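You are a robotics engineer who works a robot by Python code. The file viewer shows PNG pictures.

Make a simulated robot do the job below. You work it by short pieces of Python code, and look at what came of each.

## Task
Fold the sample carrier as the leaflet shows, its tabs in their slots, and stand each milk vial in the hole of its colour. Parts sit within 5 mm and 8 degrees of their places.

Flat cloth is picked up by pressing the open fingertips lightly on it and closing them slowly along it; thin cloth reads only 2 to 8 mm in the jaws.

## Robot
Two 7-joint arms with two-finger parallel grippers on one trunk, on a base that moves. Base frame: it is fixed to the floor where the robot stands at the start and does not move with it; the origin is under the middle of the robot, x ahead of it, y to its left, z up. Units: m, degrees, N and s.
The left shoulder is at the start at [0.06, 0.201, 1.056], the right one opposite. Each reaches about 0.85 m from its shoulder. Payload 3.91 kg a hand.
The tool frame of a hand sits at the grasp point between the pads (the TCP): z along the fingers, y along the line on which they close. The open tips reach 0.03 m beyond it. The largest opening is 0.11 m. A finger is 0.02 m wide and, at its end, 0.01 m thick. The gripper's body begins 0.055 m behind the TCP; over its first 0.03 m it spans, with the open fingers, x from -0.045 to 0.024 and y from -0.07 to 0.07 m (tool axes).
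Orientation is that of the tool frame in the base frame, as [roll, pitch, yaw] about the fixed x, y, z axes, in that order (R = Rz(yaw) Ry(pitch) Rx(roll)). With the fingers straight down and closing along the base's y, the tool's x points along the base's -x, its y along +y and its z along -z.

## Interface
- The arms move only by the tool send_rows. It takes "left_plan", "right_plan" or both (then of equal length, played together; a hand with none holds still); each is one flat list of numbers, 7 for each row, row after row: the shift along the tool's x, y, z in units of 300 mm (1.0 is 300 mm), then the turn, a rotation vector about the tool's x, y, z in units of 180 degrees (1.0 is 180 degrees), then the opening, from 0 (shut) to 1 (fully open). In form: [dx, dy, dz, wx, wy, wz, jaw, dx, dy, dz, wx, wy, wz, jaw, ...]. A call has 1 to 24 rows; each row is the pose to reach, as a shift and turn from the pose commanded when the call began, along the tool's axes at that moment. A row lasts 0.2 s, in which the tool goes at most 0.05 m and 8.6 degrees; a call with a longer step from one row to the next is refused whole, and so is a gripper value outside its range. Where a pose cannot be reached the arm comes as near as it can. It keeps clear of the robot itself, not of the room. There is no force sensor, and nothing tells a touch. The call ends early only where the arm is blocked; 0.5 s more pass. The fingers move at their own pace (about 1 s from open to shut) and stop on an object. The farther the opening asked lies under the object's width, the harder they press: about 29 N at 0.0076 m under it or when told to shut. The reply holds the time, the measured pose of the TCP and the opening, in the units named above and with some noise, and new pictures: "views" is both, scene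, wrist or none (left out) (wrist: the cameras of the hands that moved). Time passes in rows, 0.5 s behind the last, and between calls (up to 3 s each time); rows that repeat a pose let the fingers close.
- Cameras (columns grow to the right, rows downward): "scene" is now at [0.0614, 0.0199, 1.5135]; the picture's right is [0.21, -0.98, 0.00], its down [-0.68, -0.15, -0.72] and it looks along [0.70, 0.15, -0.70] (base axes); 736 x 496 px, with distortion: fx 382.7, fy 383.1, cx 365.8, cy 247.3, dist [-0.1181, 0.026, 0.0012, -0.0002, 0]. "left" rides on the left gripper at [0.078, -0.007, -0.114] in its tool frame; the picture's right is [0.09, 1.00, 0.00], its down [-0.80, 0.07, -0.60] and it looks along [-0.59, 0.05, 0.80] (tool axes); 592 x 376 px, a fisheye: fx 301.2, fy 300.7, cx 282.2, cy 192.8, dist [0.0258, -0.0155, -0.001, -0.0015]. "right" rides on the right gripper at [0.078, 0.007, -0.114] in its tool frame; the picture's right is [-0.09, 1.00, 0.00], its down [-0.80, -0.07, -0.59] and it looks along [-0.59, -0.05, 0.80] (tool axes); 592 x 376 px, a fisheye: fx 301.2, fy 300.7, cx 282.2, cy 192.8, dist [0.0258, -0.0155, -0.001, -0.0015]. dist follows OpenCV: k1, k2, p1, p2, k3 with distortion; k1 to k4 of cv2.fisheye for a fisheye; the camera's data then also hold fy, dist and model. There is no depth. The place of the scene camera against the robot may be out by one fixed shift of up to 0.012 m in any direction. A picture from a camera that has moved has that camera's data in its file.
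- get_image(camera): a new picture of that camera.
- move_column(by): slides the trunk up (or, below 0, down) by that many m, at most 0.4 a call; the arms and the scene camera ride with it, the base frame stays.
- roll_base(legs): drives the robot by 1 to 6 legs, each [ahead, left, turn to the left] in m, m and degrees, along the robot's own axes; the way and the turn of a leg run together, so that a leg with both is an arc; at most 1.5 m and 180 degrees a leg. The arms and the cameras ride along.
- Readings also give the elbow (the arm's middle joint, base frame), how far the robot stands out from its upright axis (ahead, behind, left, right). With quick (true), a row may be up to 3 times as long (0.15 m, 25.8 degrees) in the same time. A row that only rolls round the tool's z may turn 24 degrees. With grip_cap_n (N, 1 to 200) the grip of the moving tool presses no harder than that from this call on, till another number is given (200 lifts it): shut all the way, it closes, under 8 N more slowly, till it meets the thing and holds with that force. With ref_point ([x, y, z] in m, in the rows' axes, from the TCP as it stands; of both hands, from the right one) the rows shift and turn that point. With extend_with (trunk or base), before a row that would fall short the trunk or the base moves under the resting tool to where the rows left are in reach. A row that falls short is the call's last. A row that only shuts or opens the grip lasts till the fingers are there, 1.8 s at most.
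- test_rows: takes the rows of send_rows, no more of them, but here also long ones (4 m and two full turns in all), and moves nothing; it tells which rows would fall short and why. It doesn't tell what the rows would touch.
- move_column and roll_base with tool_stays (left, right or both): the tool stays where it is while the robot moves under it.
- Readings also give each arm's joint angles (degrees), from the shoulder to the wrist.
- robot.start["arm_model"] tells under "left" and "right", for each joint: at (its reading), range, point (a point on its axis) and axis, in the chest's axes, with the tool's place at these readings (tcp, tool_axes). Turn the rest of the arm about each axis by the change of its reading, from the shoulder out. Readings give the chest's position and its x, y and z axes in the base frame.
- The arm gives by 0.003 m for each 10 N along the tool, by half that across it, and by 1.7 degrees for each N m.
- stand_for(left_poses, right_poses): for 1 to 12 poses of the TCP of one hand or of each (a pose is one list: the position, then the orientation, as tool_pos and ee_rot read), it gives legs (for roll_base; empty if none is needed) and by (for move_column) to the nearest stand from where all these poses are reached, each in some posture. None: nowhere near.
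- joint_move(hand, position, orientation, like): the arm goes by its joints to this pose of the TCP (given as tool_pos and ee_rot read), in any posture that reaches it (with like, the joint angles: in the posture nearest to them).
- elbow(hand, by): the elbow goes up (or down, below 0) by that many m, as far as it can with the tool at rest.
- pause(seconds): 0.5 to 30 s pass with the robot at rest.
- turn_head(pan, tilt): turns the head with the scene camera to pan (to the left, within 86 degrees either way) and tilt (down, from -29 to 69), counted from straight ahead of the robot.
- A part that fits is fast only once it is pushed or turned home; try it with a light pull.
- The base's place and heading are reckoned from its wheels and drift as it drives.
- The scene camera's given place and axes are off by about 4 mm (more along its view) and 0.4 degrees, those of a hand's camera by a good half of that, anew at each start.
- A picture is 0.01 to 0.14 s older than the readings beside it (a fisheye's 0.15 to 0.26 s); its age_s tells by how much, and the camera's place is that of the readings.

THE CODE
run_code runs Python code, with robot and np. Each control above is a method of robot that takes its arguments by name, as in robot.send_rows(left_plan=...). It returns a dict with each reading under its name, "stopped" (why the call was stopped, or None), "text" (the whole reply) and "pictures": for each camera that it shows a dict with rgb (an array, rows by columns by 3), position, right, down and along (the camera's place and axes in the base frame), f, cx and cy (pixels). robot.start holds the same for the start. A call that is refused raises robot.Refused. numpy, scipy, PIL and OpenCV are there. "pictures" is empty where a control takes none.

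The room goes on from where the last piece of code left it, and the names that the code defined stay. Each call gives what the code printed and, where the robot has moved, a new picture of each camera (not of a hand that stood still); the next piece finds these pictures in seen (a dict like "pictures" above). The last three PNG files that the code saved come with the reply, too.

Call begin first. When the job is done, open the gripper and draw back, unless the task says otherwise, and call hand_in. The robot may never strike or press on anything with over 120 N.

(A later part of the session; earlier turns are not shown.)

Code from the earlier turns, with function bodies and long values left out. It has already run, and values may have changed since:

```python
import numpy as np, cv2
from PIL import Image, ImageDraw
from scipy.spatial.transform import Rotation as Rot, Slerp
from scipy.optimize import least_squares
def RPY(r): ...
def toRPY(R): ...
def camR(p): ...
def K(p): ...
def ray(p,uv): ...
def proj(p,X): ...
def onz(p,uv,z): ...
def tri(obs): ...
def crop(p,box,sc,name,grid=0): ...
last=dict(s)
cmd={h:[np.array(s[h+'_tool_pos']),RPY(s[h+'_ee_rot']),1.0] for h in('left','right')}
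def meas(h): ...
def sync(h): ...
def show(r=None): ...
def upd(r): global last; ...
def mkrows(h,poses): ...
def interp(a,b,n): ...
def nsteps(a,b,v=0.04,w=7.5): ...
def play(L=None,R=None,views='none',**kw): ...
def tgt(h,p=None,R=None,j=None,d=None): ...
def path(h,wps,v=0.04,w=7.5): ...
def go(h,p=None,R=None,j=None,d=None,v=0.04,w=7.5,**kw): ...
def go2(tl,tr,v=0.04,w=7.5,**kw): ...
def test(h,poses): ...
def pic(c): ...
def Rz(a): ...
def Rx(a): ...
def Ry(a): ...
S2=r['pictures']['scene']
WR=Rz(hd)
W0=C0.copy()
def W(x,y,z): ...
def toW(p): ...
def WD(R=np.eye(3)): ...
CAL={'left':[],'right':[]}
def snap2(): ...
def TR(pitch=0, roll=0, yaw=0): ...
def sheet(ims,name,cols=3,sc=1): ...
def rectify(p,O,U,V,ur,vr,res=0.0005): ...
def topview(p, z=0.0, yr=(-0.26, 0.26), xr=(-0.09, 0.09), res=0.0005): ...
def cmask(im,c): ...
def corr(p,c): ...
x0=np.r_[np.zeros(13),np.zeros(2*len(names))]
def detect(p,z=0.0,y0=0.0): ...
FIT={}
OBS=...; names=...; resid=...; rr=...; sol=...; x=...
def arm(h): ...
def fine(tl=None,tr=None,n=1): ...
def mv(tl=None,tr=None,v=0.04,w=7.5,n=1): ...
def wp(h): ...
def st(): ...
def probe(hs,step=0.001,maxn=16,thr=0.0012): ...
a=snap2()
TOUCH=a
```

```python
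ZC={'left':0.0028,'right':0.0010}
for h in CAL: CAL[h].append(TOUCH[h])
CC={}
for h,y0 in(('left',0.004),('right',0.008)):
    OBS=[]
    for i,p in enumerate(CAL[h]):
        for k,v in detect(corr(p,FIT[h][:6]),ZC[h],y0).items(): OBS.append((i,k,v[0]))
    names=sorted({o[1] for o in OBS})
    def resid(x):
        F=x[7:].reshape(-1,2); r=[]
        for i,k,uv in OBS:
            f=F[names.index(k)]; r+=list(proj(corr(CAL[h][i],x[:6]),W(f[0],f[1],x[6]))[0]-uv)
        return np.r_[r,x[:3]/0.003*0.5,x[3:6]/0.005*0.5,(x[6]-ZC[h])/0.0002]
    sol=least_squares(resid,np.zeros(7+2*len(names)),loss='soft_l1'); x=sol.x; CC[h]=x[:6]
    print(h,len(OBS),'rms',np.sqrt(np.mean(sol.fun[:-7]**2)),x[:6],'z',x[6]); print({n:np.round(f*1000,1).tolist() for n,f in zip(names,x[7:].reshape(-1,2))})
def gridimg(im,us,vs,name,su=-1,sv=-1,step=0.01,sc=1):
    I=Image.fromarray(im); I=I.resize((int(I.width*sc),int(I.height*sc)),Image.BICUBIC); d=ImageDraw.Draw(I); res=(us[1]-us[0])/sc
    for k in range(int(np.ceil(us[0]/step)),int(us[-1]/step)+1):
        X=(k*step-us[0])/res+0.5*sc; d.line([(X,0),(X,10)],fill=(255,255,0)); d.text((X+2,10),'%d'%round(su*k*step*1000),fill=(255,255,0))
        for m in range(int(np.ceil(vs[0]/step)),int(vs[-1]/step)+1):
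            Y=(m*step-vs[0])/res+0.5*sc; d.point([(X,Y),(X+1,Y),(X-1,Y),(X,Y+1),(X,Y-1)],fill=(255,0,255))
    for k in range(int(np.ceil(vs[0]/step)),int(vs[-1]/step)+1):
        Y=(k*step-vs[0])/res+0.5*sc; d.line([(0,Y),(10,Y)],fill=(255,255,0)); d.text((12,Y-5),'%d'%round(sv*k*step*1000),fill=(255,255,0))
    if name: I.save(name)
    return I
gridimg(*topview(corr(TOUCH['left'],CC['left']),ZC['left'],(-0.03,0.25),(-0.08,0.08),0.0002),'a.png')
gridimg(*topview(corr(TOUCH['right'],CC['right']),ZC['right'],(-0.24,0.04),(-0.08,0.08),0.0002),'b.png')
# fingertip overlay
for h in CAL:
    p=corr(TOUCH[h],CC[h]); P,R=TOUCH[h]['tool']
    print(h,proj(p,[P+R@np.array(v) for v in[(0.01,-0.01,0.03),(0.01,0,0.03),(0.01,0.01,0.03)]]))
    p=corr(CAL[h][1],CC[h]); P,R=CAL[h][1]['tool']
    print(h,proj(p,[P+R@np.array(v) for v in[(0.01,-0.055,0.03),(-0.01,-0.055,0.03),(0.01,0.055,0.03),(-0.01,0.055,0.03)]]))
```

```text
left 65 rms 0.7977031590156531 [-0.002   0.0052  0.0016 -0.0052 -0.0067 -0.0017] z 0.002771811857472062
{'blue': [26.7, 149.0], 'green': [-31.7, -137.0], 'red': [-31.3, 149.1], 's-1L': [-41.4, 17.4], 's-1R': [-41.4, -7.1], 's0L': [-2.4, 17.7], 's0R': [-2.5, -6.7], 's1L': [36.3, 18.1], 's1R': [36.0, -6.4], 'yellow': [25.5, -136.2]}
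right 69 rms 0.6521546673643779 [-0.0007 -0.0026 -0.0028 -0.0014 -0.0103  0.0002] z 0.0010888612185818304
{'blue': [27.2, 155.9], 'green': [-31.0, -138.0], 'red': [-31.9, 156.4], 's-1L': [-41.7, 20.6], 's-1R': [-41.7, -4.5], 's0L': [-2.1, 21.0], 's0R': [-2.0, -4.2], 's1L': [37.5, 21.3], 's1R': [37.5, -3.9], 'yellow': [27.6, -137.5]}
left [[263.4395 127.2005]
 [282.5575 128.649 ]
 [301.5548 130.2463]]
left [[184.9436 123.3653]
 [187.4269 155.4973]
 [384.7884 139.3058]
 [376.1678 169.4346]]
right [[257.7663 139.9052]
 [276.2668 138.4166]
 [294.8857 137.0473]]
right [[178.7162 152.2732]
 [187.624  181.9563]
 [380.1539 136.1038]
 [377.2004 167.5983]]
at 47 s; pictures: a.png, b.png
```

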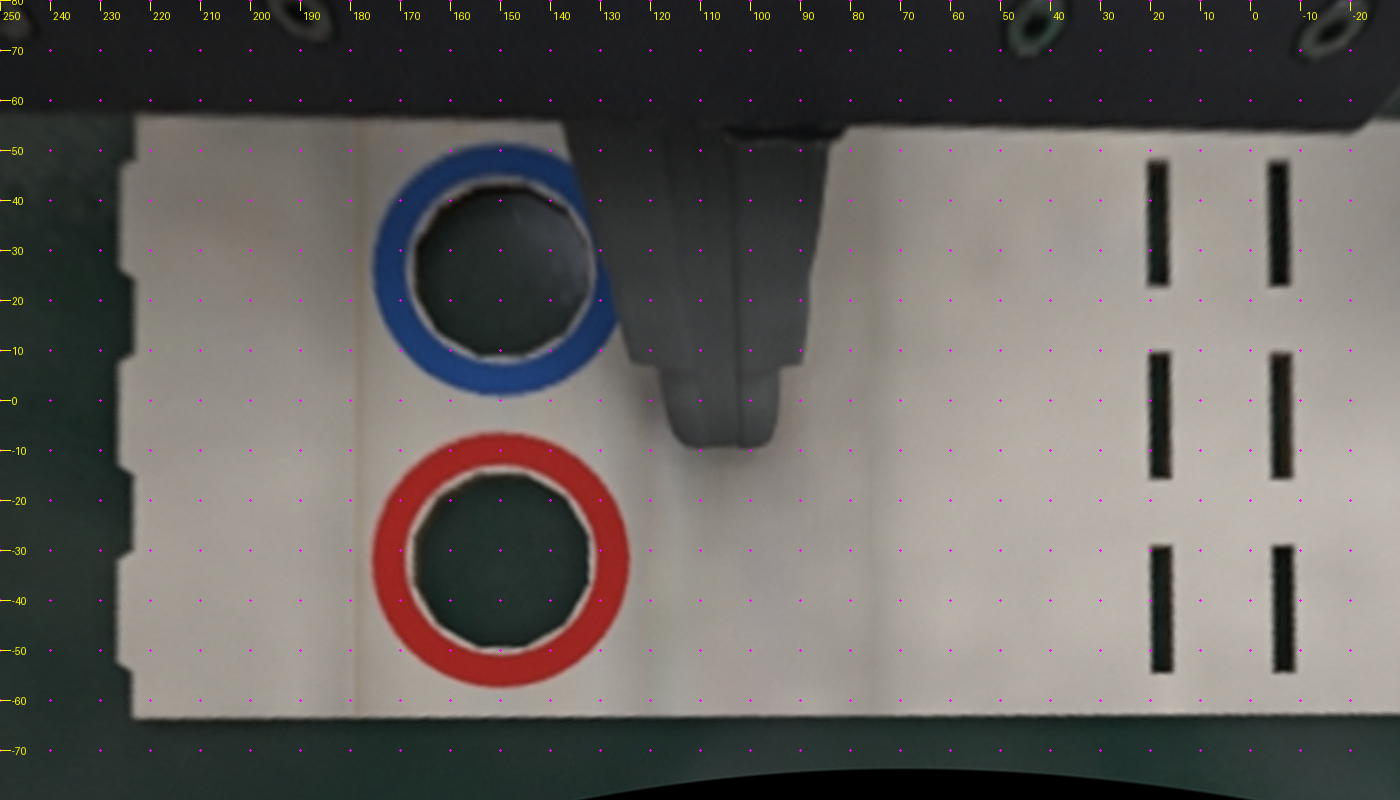

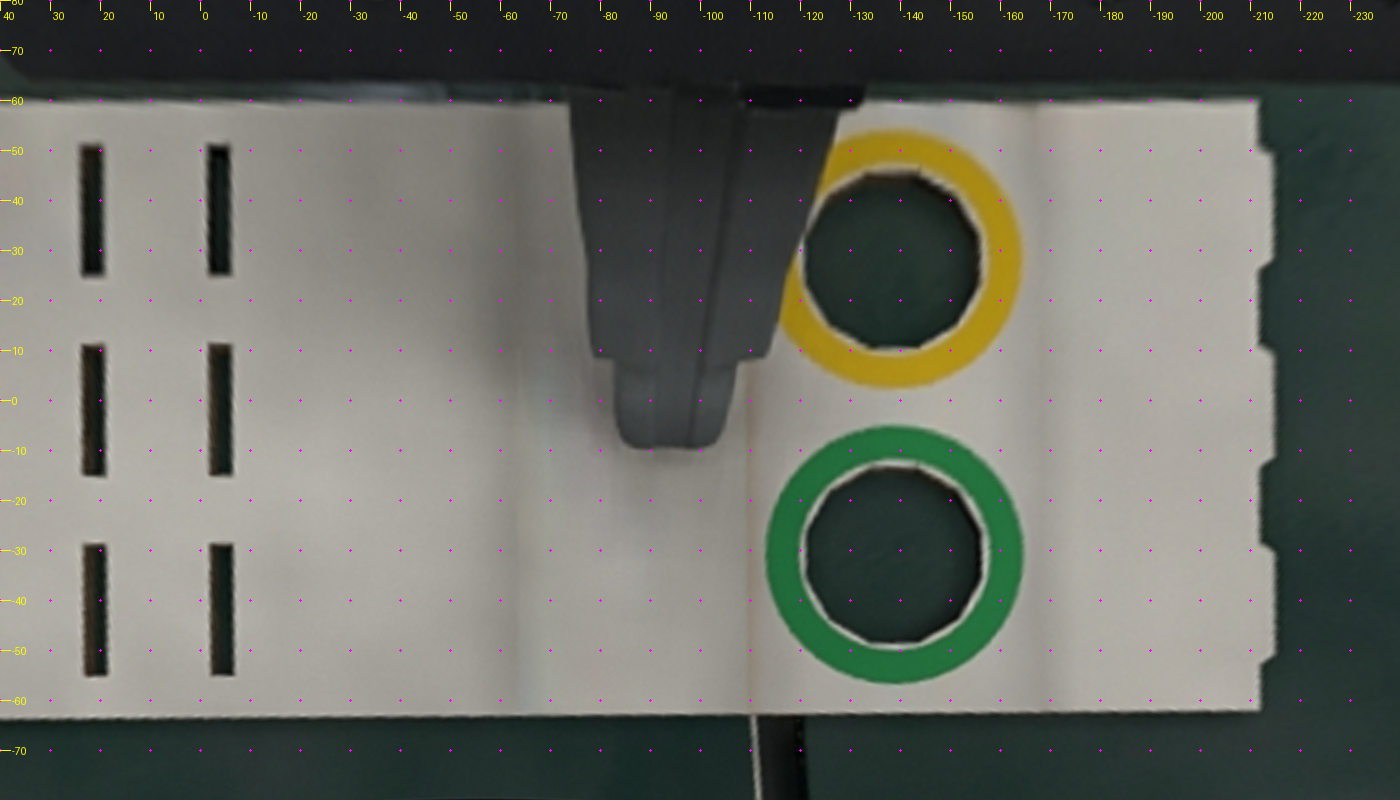

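```python
TH=np.linspace(0,2*np.pi,48,endpoint=False)
def circ(c,r,z): return np.array([W(c[0]+r*np.cos(t),c[1]+r*np.sin(t),z) for t in TH])
def capcontour(p,col,guess,rad=70):
    uv=proj(p,W(*guess))[0]; im=p['rgb']
    hsv=cv2.cvtColor(im,cv2.COLOR_RGB2HSV).astype(int);H,S_,V=hsv[...,0],hsv[...,1],hsv[...,2]
    m={'green':(H>55)&(H<80)&(S_>125)&(V>45),'red':((H<8)|(H>170))&(S_>120)&(V>45),'blue':(H>102)&(H<125)&(S_>110)&(V>55),'yellow':(H>17)&(H<32)&(S_>140)&(V>60)}[col]
    m=cv2.morphologyEx(m.astype(np.uint8),cv2.MORPH_OPEN,np.ones((3,3)))
    n,lab,stt,ce=cv2.connectedComponentsWithStats(m)
    ks=[k for k in range(1,n) if np.linalg.norm(ce[k]-uv)<rad and stt[k,4]>40]
    if not ks: return None
    k=min(ks,key=lambda k:np.linalg.norm(ce[k]-uv))
    cs,_=cv2.findContours((lab==k).astype(np.uint8),cv2.RETR_EXTERNAL,cv2.CHAIN_APPROX_NONE)
    c=cs[0][:,0].astype(float); c=c[(c[:,0]>1)&(c[:,1]>1)&(c[:,0]<im.shape[1]-2)]
    return c[::2]
def fitcap(ps,col,guess,fix=None,rad=70):
    obs=[(p,capcontour(p,col,guess,rad)) for p in ps]; obs=[o for o in obs if o[1] is not None]
    def full(x): 
        return np.r_[x,fix] if fix is not None else x
    def f(x):
        x=full(x); r=[]
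        for p,c in obs:
            q=proj(p,np.r_[circ(x,x[3],x[2]),circ(x,x[3],x[2]-x[4])])
            from scipy.spatial import ConvexHull
            e=ConvexHull(q).equations
            r+=list((c@e[:,:2].T+e[:,2]).max(1)+0.5)
        return np.array(r)
    x0=np.r_[guess,0.017,0.014][:5-(0 if fix is None else len(fix))]
    so=least_squares(f,x0,loss='soft_l1',x_scale=0.001,diff_step=None)
    return full(so.x),np.sqrt(np.mean(so.fun**2)),len(obs)
ps=[corr(CAL['left'][i],CC['left']) for i in(0,1,2,3,4,8)]
g,e,n=fitcap(ps,'green',(-0.02,0.285,0.088)); print(g,e,n)
def over(p,lines,box=None,sc=3,name='a.png',col=(255,0,255)):
    im=p['rgb']; box=box or (0,0,im.shape[1],im.shape[0])
    I=crop(im,box,sc,name,grid=20); d=ImageDraw.Draw(I)
    for L in lines:
        q=(proj(p,L)-np.array(box[:2])+0.5)*sc
        if len(q)==1: d.ellipse([q[0,0]-3,q[0,1]-3,q[0,0]+3,q[0,1]+3],outline=col)
        else: d.line([tuple(a) for a in q],fill=col)
    I.save(name); return I
over(ps[1],[circ(g,g[3],g[2]),circ(g,g[3],g[2]-g[4]),circ(g,0.015,0.0)],(420,90,592,260),5)
GREEN=g
```

```text
[-0.0189  0.286   0.0841  0.0178  0.0119] 1.138539873308608 6
at 47 s; pictures: a.png
```

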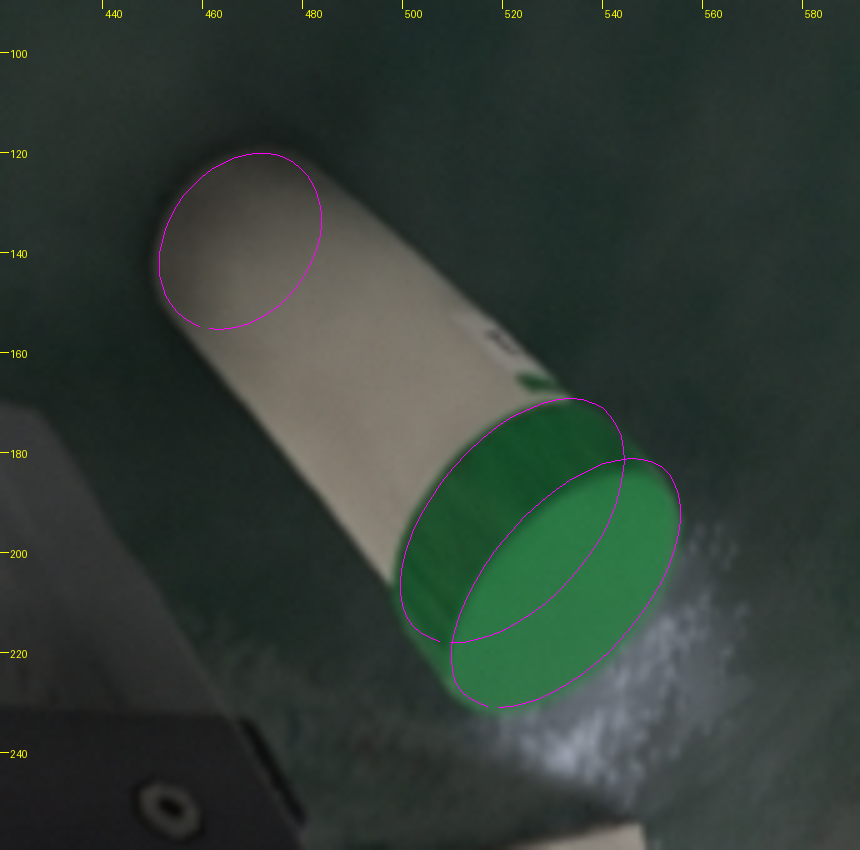

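```python
def cp(h):
    p=pic(h); q=corr(p,CC[h]) if h in CC else p
    if h in CC: q['tool']=meas(h)
    return q
mv(tgt('left',W(0,0.115,0.16),TR(),0.7),tgt('right',W(0,-0.12,0.12),TR(),0),n=0)
mv(tgt('left',W(GREEN[0],GREEN[1],0.135),TR(),0.7)); st()
robot.pause(seconds=0.5); p=cp('left')
g,e,n=fitcap([p],'green',GREEN[:3],fix=[0.017,0.014]); print(g,e)
g,e,n=fitcap(ps+[p,p],'green',GREEN[:3]); print(g,e)
over(p,[circ(g,g[3],g[2]),circ(g,g[3],g[2]-g[4]),circ(g,0.015,0.0)],(150,40,420,240),4)
```

```text
left W [-18.7 287.  135.2] err [0.2 1.1 0.2] rot err [ 0.   0.2 -0.1] open 0.0774 q [7.7, 21.3, 1.8, 98.5, -24.0, 60.5, 5.8]
right W [  -0.5 -120.9  122.3] err [-0.5 -0.9  2.3] rot err [ 0.1  0.2 -0. ] open 0.0001 q [-15.5, 33.2, 2.4, 96.0, -23.7, 59.4, 31.5]
t 50.6 None
numpy/_core/fromnumeric.py:3860: RuntimeWarning: Mean of empty slice.
  return _methods._mean(a, axis=axis, dtype=dtype,
numpy/_core/_methods.py:144: RuntimeWarning: invalid value encountered in scalar divide
  ret = ret.dtype.type(ret / rcount)
[-0.0189  0.286   0.0841  0.017   0.014 ] nan
[-0.0189  0.286   0.0841  0.0178  0.0119] 1.1385463017794324
at 51 s; pictures: scene, right, left, a.png
```

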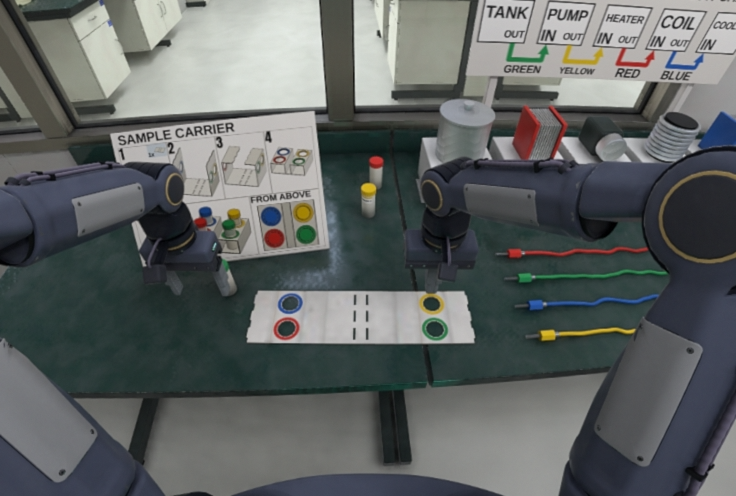

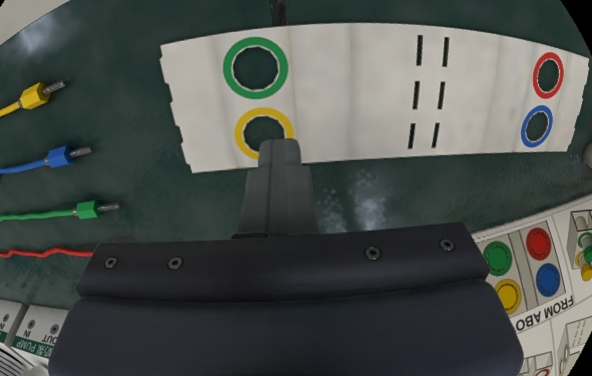

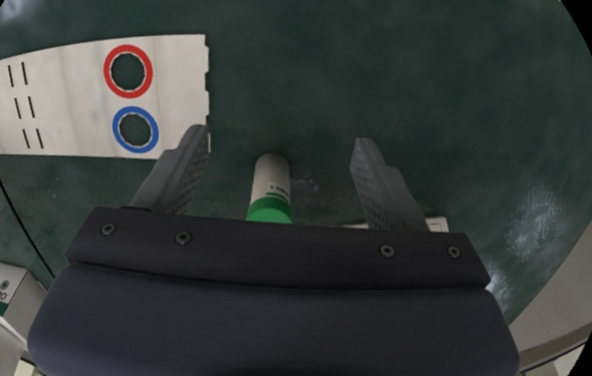

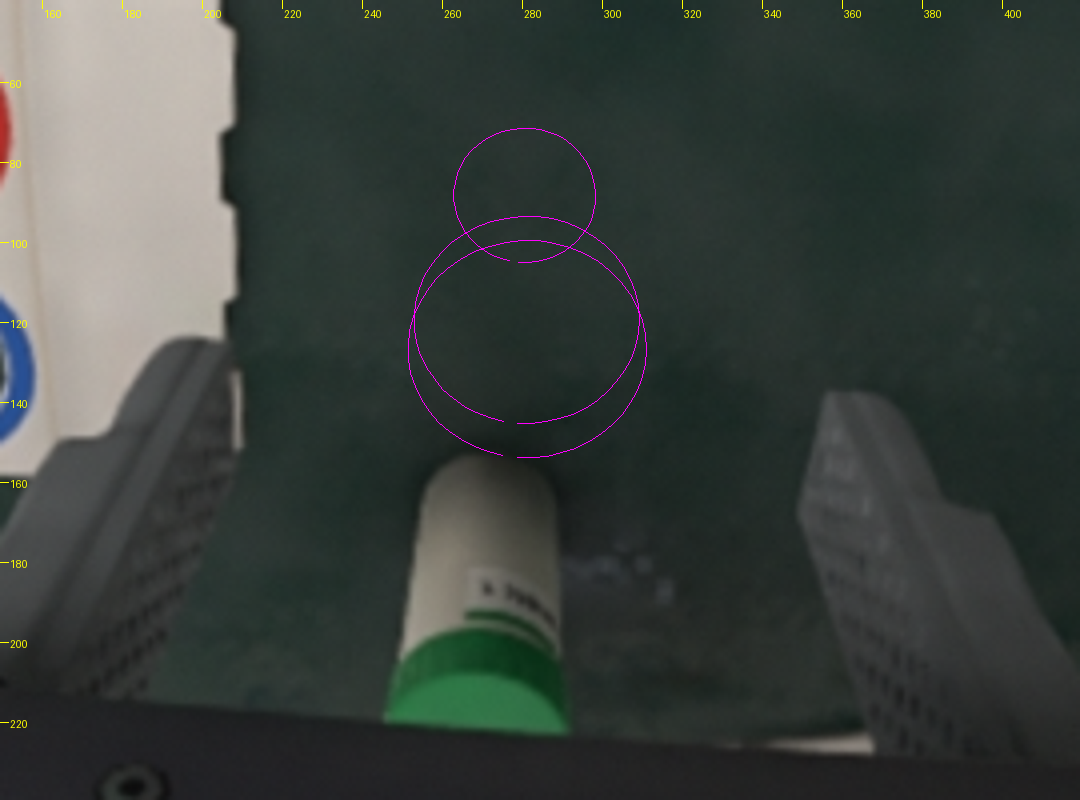

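```python
S3=seen['scene']
print(onz(S2,(220,321),W0[2]),toW(onz(S2,(220,321),W0[2])),toW(onz(S3,(229,290),W0[2])))
print({k:np.round(v[1][:2]*1000,1).tolist() for k,v in detect(p,ZC['left'],0.004).items()})
mv(tgt('left',W(-0.01,0.286,0.19),TR(15),0.7),n=0)
robot.pause(seconds=2); p1=cp('left'); robot.pause(seconds=2); p2=cp('left'); S4=pic('scene')
sheet([p1['rgb'],p2['rgb']],'a.png',2,1.3)
sheet([S2['rgb'][220:360,150:330],S3['rgb'][220:360,150:330],S4['rgb'][220:360,150:330]],'b.png',3,3)
```

```text
[[0.5149 0.2341 0.8505]] [[-0.021   0.2813  0.    ]] [[0.0554 0.2804 0.    ]]
{'blue': [25.3, 150.2], 'red': [-32.0, 149.8], 's1L': [34.9, 21.5], 's1R': [34.3, -2.4], 's0L': [-3.4, 21.2], 's0R': [-3.4, -2.8], 's-1L': [-42.0, 20.7], 's-1R': [-41.7, -3.2]}
at 56 s; pictures: scene, left, a.png, b.png
```

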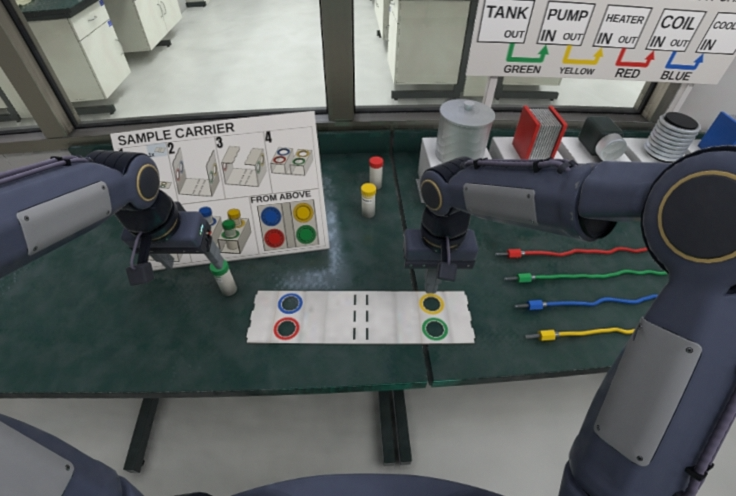

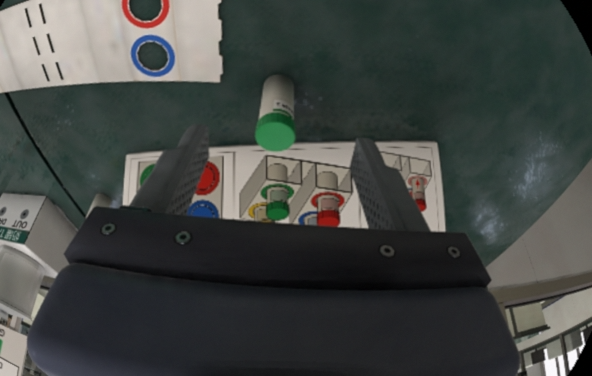

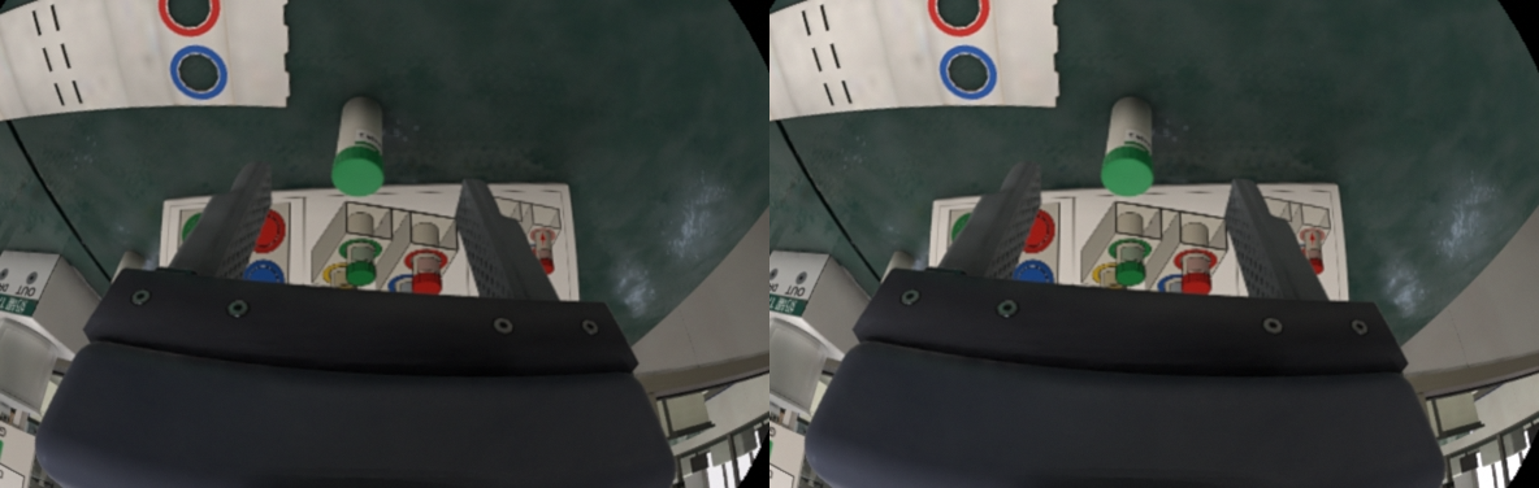

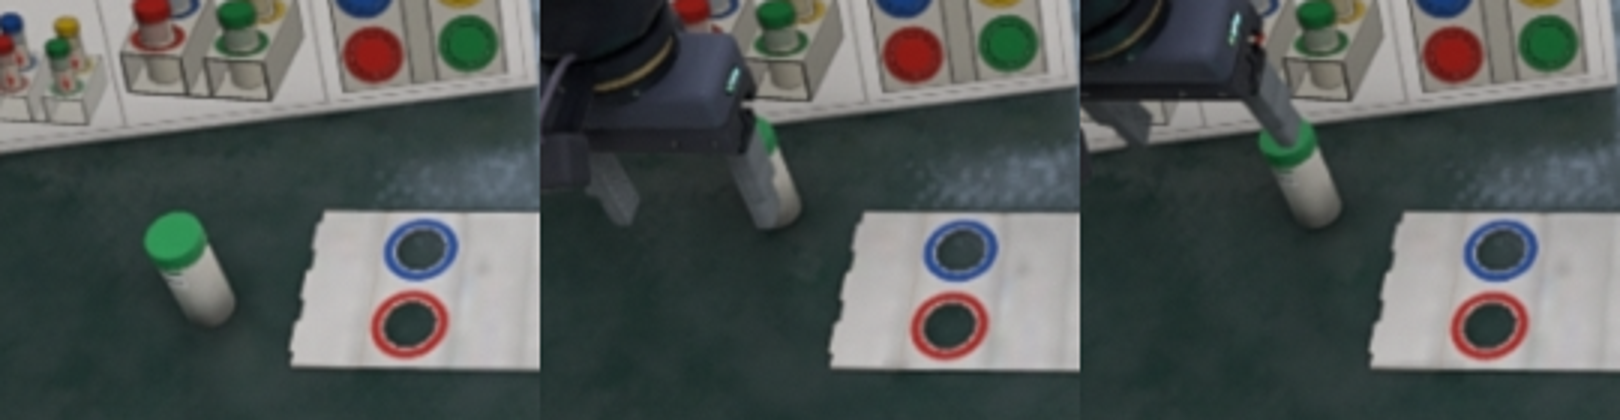

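```python
g,e,n=fitcap([p2],'green',(0.056,0.284,0.085),fix=[0.085,0.017,0.014]) if False else (None,0,0)
def capxy(ps,col,guess,z=0.085,r=0.017,hc=0.014,rad=70):
    from scipy.spatial import ConvexHull
    obs=[(p,capcontour(p,col,(guess[0],guess[1],z),rad)) for p in ps]; obs=[o for o in obs if o[1] is not None]
    if not obs: return None,None
    def f(x):
        rr=[]
        for p,c in obs:
            e=ConvexHull(proj(p,np.r_[circ(x,r,z),circ(x,r,z-hc)])).equations
            rr+=list((c@e[:,:2].T+e[:,2]).max(1)+0.5)
        return np.array(rr)
    so=least_squares(f,np.array(guess[:2],float),loss='soft_l1',x_scale=0.001)
    return so.x,np.sqrt(np.mean(so.fun**2))
g,e=capxy([p2],'green',(0.056,0.284)); print(g,e)
mv(tgt('left',W(g[0],g[1],0.135),TR(),0.6)); st()
robot.pause(seconds=0.5); p=cp('left')
g,e=capxy([p],'green',g); print(g,e)
print(fitcap([p,p2],'green',(g[0],g[1],0.085)))
def vial(g,z0=0.0): return [circ(g,0.017,z0+0.085),circ(g,0.017,z0+0.071),circ(g,0.015,z0)]
over(p,vial(g),(150,40,420,240),4)
```

```text
[0.058  0.2846] 1.4516403236820923
left W [ 59.2 284.2 136.4] err [ 1.2 -0.4  1.4] rot err [-0.2  0.3 -0. ] open 0.0664 q [7.6, 33.1, 3.9, 80.1, -23.9, 67.3, 5.0]
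right W [   0.2 -121.   122.3] err [ 0.2 -1.   2.3] rot err [ 0.1  0.3 -0. ] open 0.0001 q [-15.6, 33.3, 2.4, 95.9, -23.7, 59.4, 31.5]
t 57.7 None
[0.0602 0.284 ] 0.674151538956325
(array([0.0636, 0.2844, 0.0757, 0.0181, 0.0097]), np.float64(0.9263620046820762), 2)
at 58 s; pictures: scene, left, a.png
```

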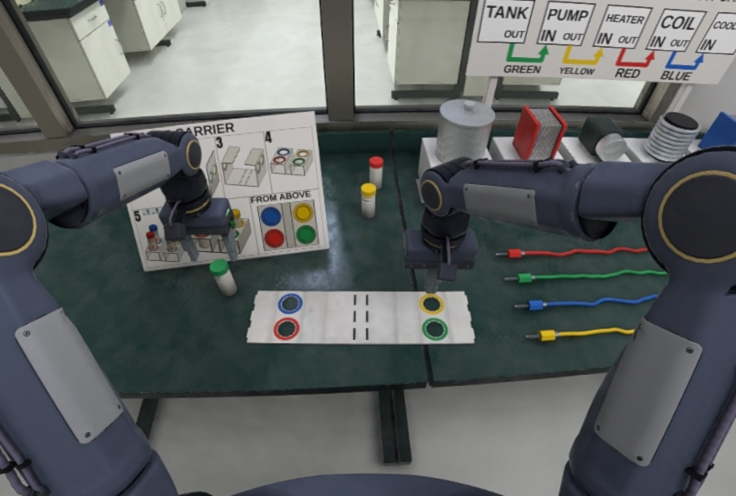

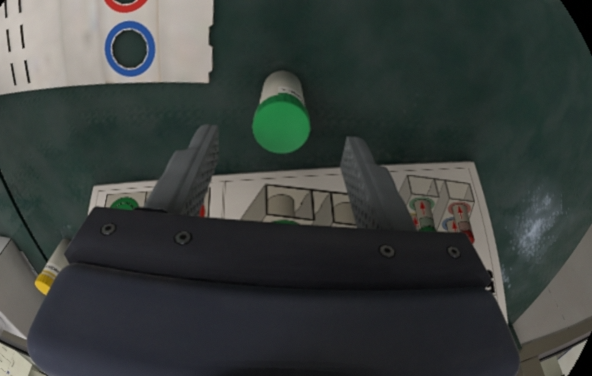

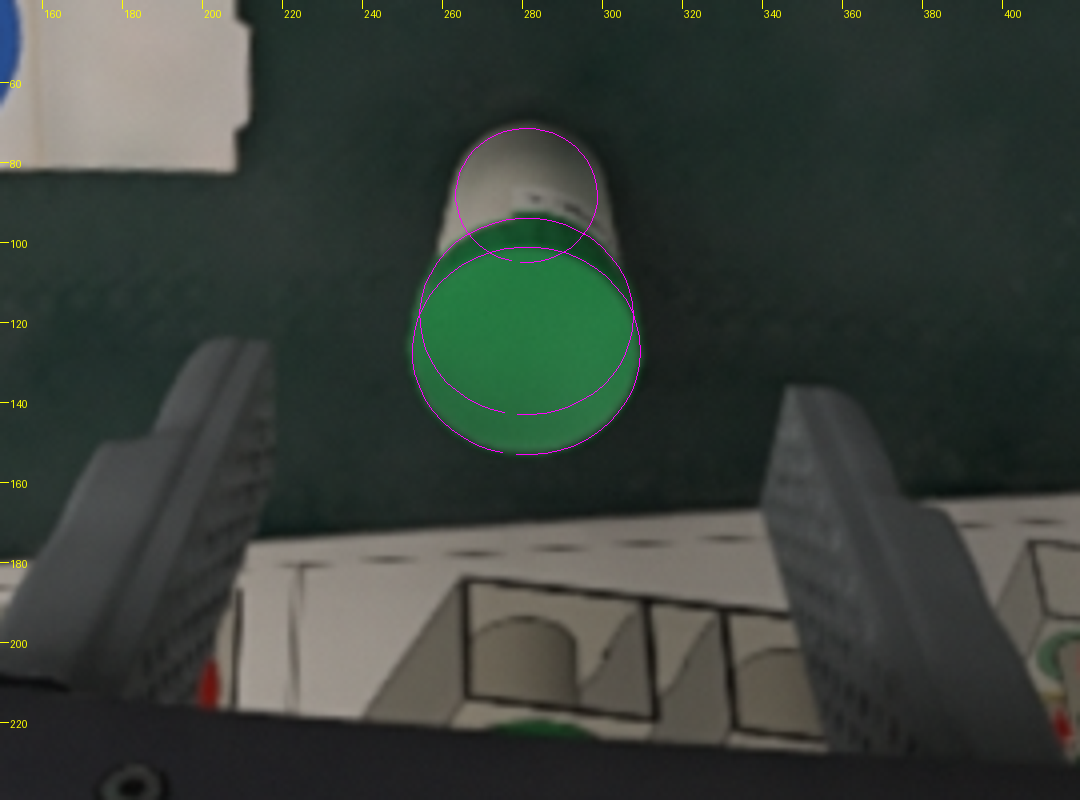

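```python
def grip(h,j,cap=None,rep=3):
    kw={} if cap is None else {'grip_cap_n':cap}
    return play(**{arm(h):[tgt(h,j=j)]*rep},**kw)
mv(tgt('left',W(g[0],g[1],0.087),TR(),0.6),v=0.02); st()
grip('left',0,cap=15,rep=5); print('open',last['left_opening'])
robot.pause(seconds=0.5); GV=cp('left'); zg=wp('left')[2]
if 0.028<last['left_opening']<0.038:
    go('left',d=[0,0,0.025],v=0.015)
    go('left',W(-0.05,0.46,0.112),v=0.03)
    mv(tgt('left',W(-0.05,0.46,zg+0.004)),v=0.01); st()
    go('left',W(-0.05,0.46,zg-0.0005),v=0.003); st()
    robot.pause(seconds=0.5); p=cp('left')
    sheet([GV['rgb'],p['rgb']],'a.png',2,1.3)
```

```text
left W [ 59.6 284.6  85.8] err [-0.6  0.6 -1.2] rot err [ 0.4 -0.2  0.1] open 0.0664 q [8.5, 36.7, 2.5, 83.6, -25.4, 59.6, 6.4]
right W [  -0.1 -121.   122.4] err [-0.1 -1.   2.4] rot err [ 0.1  0.2 -0. ] open 0.0001 q [-15.6, 33.3, 2.4, 96.0, -23.7, 59.4, 31.5]
t 59.8 None
open 0.0331
left W [-50.1 458.6  92.5] err [-0.1 -1.4  0.5] rot err [ 0.   0.1 -0. ] open 0.0331 q [30.3, 24.1, -1.2, 90.7, -20.2, 56.1, -21.4]
right W [  -0.1 -120.6  122.4] err [-0.1 -0.6  2.4] rot err [ 0.1  0.2 -0. ] open 0.0001 q [-15.5, 33.4, 2.4, 95.9, -23.7, 59.4, 31.5]
t 67.3 None
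left W [-49.8 456.8  86.3] err [ 0.2 -3.2 -1.2] rot err [ 0.   0.1 -0. ] open 0.0331 q [30.2, 24.5, -1.2, 91.2, -20.4, 55.3, -21.0]
right W [  -0.1 -120.6  122.4] err [-0.1 -0.6  2.4] rot err [ 0.1  0.2 -0. ] open 0.0001 q [-15.5, 33.4, 2.4, 95.9, -23.7, 59.4, 31.5]
t 68.0 None
at 68 s; pictures: scene, left, a.png
```

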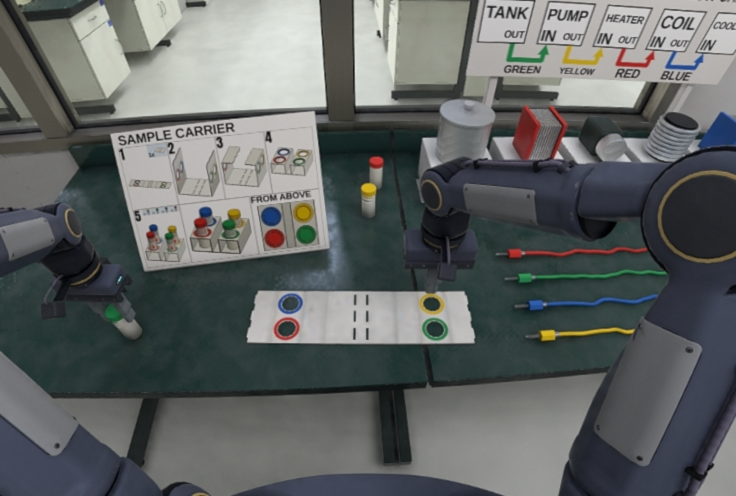

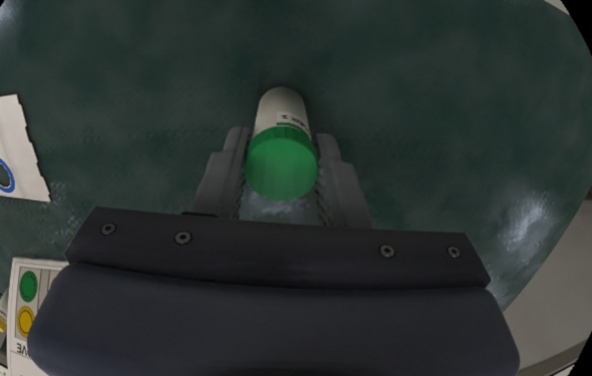

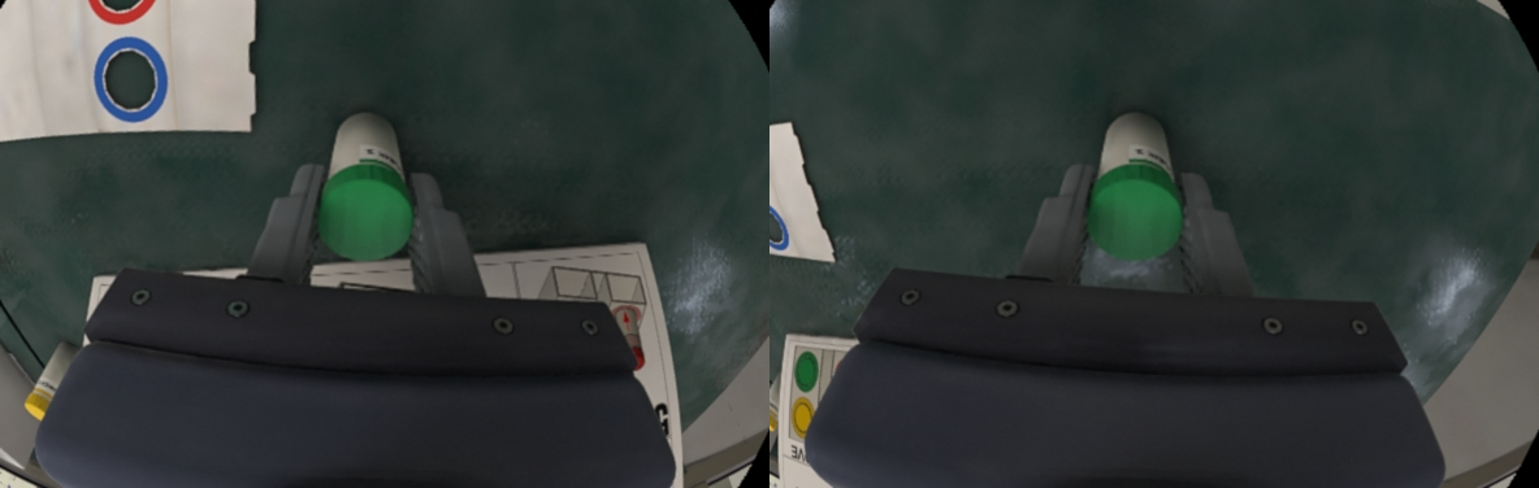

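```python
go('left',d=[0,0,-0.002],v=0.002); st()
grip('left',0.55,rep=4)
go('left',d=[0,0,0.08],v=0.02)
robot.pause(seconds=0.5); p=cp('left'); print(capxy([p],'green',(-0.05,0.457)))
t1=tgt('left',W(-0.03,0.25,0.16),TR(0,0,-60),0.42); t2=tgt('left',W(-0.0024,0.1495,0.075),TR(0,0,-90),0.42)
print(test('left',[t1,t2]))
mv(t1,tgt('right',W(0,-0.14,0.10),TR(0,0,60),0),n=0)
mv(t2,tgt('right',W(0,-0.10,0.07),TR(0,30,90),0)); st()
robot.pause(seconds=0.5); p=cp('left'); q=cp('right')
print({k:np.round(v[1][:2]*1000,1).tolist() for k,v in detect(p,ZC['left'],0.004).items()})
print({k:np.round(v[1][:2]*1000,1).tolist() for k,v in detect(q,ZC['right'],0.008).items()})
gridimg(*topview(p,ZC['left'],(0.05,0.25),(-0.08,0.08),0.00025),'a.png')
```

```text
left W [-49.8 457.4  86.3] err [ 0.2 -2.6  0.8] rot err [-0.1  0.1 -0. ] open 0.0331 q [30.4, 24.6, -1.2, 91.0, -20.3, 55.4, -21.2]
right W [  -0.2 -120.9  122.5] err [-0.2 -0.9  2.5] rot err [ 0.1  0.2 -0. ] open 0.0001 q [-15.5, 33.4, 2.4, 95.9, -23.7, 59.4, 31.5]
t 68.8 None
(array([-0.0487,  0.4569]), np.float64(0.7345764283859482))
every row is in reach
left W [ -2.3 152.1  77.2] err [0.1 2.6 2.2] rot err [-0.2 -0.1 -0. ] open 0.0463 q [6.2, 35.6, 20.5, 100.9, -38.7, 56.1, -53.8]
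right W [  0.3 -99.6  70.1] err [0.3 0.4 0.1] rot err [ 0.   0.2 -0.1] open 0.0001 q [-0.4, 57.3, 22.8, 72.5, -25.4, 90.2, -56.6]
t 77.0 None
{}
{'yellow': [28.6, -137.7], 'green': [-30.3, -137.9]}
at 78 s; pictures: scene, right, left, a.png
```

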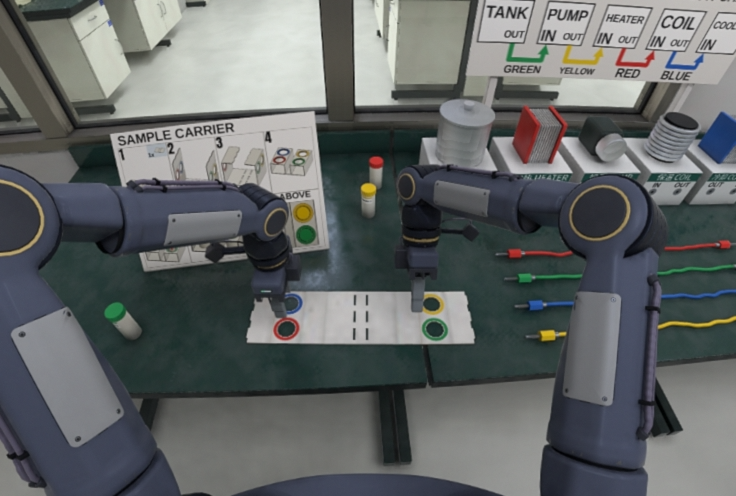

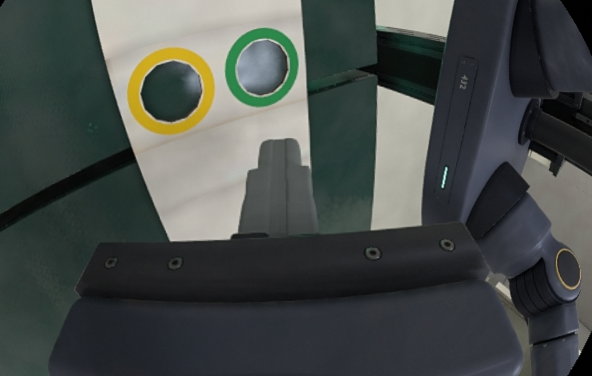

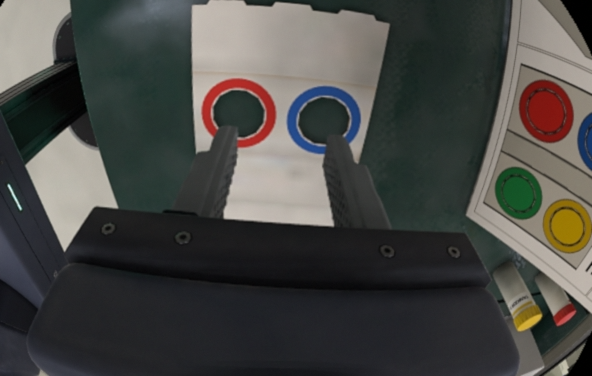

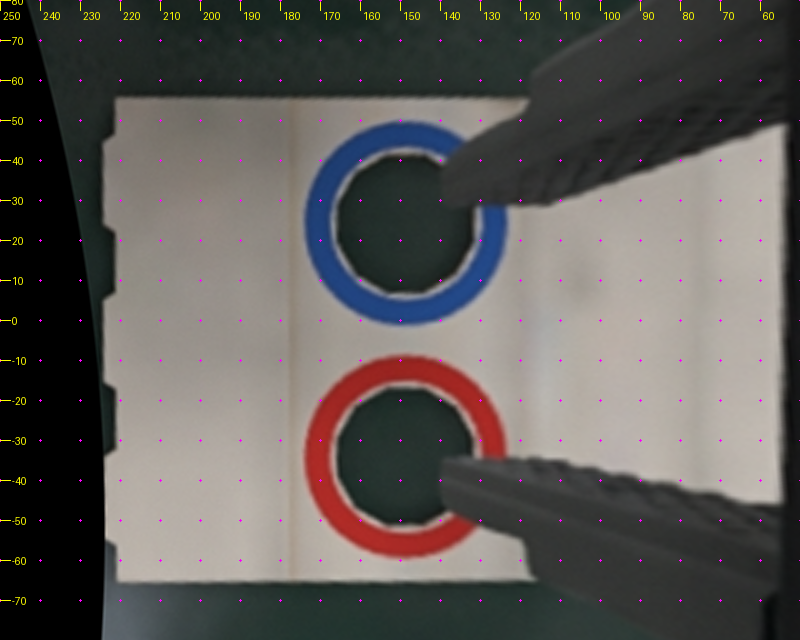

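```python
def fine(tl=None,tr=None,n=3,tol=0.0007):
    r=last
    for _ in range(n):
        a={}
        for h,t in(('left',tl),('right',tr)):
            if t is not None:
                sync(h)
                if np.linalg.norm(cmd[h][0]-t[0])>tol or Rot.from_matrix(cmd[h][1].T@t[1]).magnitude()>np.radians(0.7):
                    a[arm(h)]=interp(cmd[h],t,nsteps(cmd[h],t))
        if not a: break
        r=play(**a)
        if r['stopped']: break
    return r
def mv(tl=None,tr=None,v=0.04,w=7.5,n=3):
    ts={h:t for h,t in(('left',tl),('right',tr)) if t is not None}
    for h in ts: sync(h)
    N=max(nsteps(cmd[h],t,v,w) for h,t in ts.items())
    r=play(**{arm(h):interp(cmd[h],t,N) for h,t in ts.items()})
    if r['stopped'] or n==0: return r
    return fine(tl,tr,n)
def at(pt,R,tp): return W(*pt)-R@np.array(tp,float)
def arc(pose,axis_pt,ang,n,axis=None):
    a=WR[:,0] if axis is None else axis; c=W(*axis_pt); out=[]
    for t in np.arange(1,n+1)/n:
        Q=Rot.from_rotvec(a*np.radians(ang*t)).as_matrix()
        out.append((c+Q@(pose[0]-c),Q@pose[1],pose[2]))
    return out
Rr=TR(0,35,90)
print(Rr.T@WR)
```

```text
[[-0.     -1.      0.    ]
 [-0.8192  0.      0.5736]
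 [-0.5736  0.     -0.8192]]
at 78 s; pictures: none, as the robot has not moved
```

```python
def OR(z,x):
    z=np.array(z,float); z/=np.linalg.norm(z); x=np.array(x,float); x=x-z*(x@z); x/=np.linalg.norm(x)
    return WR@np.array([x,np.cross(z,x),z]).T
def sd(a): return np.sin(np.radians(a))
def cd(a): return np.cos(np.radians(a))
Rr=OR((0,sd(35),-cd(35)),(0,-1,0))
TIPX=(0.01,0,0.03)
t1=tgt('right',at((-0.002,-0.012,0.03),Rr,TIPX),Rr,0); print(test('right',[t1]))
mv(None,t1); 
mv(None,tgt('right',at((-0.002,-0.012,0.007),Rr,TIPX),Rr,0),v=0.01); st()
lg=probe(['right'],thr=0.0022); st()
Rl=TR(0,0,-90)
mv(tgt('left',W(-0.0045,0.1485,0.04),Rl,0.42),v=0.015); st()
robot.pause(seconds=0.5); p=cp('left')
gridimg(*topview(p,ZC['left'],(0.05,0.25),(-0.08,0.08),0.00025),'a.png')
```

```text
every row is in reach
left W [ -2.2 151.9  76.9] err [0.2 2.4 1.9] rot err [-0.2  0.  -0. ] open 0.0463 q [6.2, 35.7, 20.4, 100.8, -38.7, 56.1, -53.8]
right W [ -0.6 -21.1  37.5] err [ 1.4 -0.1  0.2] rot err [ 0.   0.1 -0.5] open 0.0001 q [14.8, 51.4, 34.1, 101.1, -21.5, 32.2, -63.9]
t 83.7 None
right [(36.3, 36.9), (35.3, 35.1), (34.3, 33.9), (33.3, 32.4), (32.3, 32.4), (31.3, 32.3), (30.3, 32.2), (29.3, 32.1)]
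left W [ -2.2 152.1  76.8] err [0.2 2.6 1.8] rot err [-0.2  0.  -0. ] open 0.0463 q [6.2, 35.7, 20.4, 100.8, -38.7, 56.1, -53.8]
right W [ -0.9 -20.4  32.1] err [1.1 0.6 2.8] rot err [ 0.3 -0.2 -0.4] open 0.0001 q [15.2, 52.1, 34.0, 101.4, -21.8, 31.2, -64.3]
t 87.5 None
left W [ -4.7 148.6  39.7] err [-0.2  0.1 -0.3] rot err [0.1 0.4 0.1] open 0.0463 q [5.8, 40.0, 18.0, 102.1, -41.7, 51.3, -51.2]
right W [ -1.  -20.5  32. ] err [1.  0.5 2.7] rot err [ 0.5 -0.2 -0.5] open 0.0001 q [15.4, 52.1, 34.1, 101.5, -21.8, 31.0, -64.4]
t 90.2 None
at 91 s; pictures: scene, right, left, a.png
```

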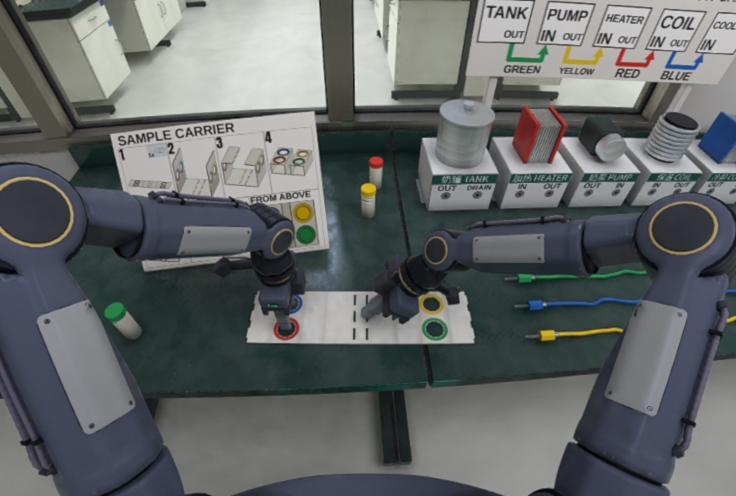

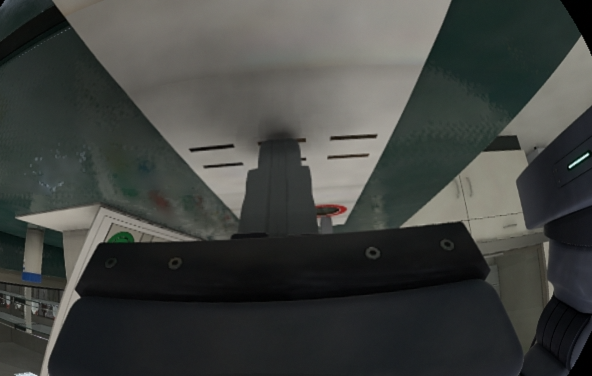

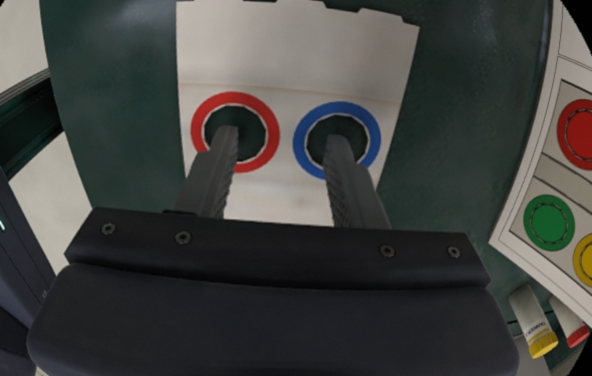

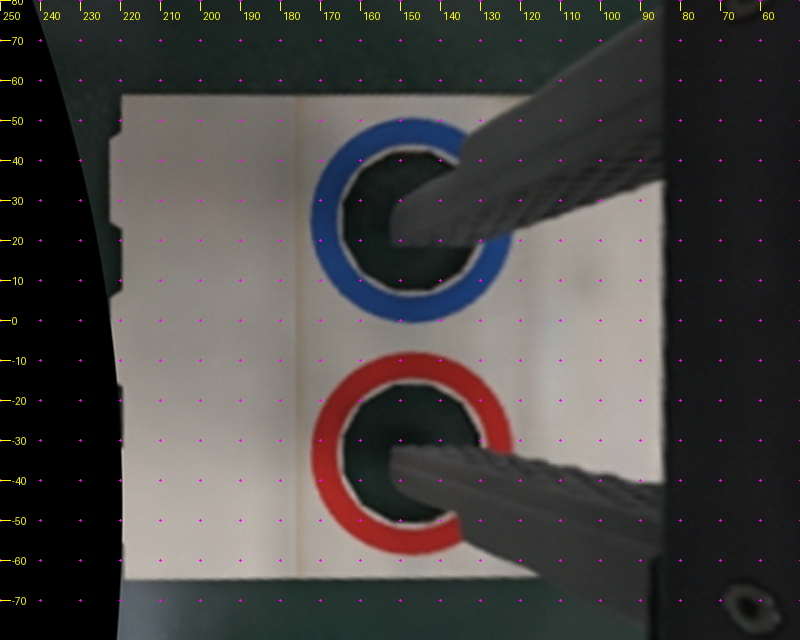

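```python
mv(tgt('left',W(-0.0025,0.1485,0.036),Rl,0.42),v=0.015); st()
lg=probe(['left'],thr=0.0013); st()
grip('left',0,cap=12,rep=6); st()
robot.pause(seconds=0.5); p=cp('left')
crop(p,(150,40,420,240),4,'a.png',grid=20)
```

```text
left W [ -3.1 148.3  37.9] err [-0.6 -0.2  1.9] rot err [0.  0.  0.1] open 0.0463 q [5.7, 40.4, 17.7, 102.0, -42.2, 50.6, -51.1]
right W [ -1.  -20.5  32. ] err [1.  0.5 2.7] rot err [ 0.5 -0.2 -0.5] open 0.0001 q [15.4, 52.1, 34.1, 101.5, -21.8, 31.0, -64.4]
t 92.8 None
left [(35.0, 36.0), (34.0, 33.7), (33.0, 34.2), (32.0, 31.9), (31.0, 28.3), (30.0, 30.3), (29.0, 30.1), (28.0, 30.1), (27.0, 30.1), (26.0, 30.1)]
left W [ -3.5 147.7  30.1] err [-1.  -0.8  4.1] rot err [0.  0.  0.1] open 0.0459 q [5.6, 41.3, 17.2, 102.1, -42.8, 49.7, -50.6]
right W [ -1.1 -20.6  32.1] err [0.9 0.4 2.8] rot err [ 0.5 -0.3 -0.4] open 0.0001 q [15.4, 52.1, 34.1, 101.4, -21.8, 31.0, -64.4]
t 97.3 None
left W [ -2.3 148.   28.9] err [ 0.2 -0.5  2.9] rot err [ 0.   0.1 -0. ] open 0.0302 q [5.7, 41.4, 17.3, 101.8, -42.7, 49.8, -50.8]
right W [ -1.1 -20.7  32. ] err [0.9 0.3 2.7] rot err [ 0.5 -0.3 -0.5] open 0.0001 q [15.4, 52.2, 34.1, 101.4, -21.8, 31.0, -64.4]
t 99.7 None
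at 100 s; pictures: scene, left, a.png
```

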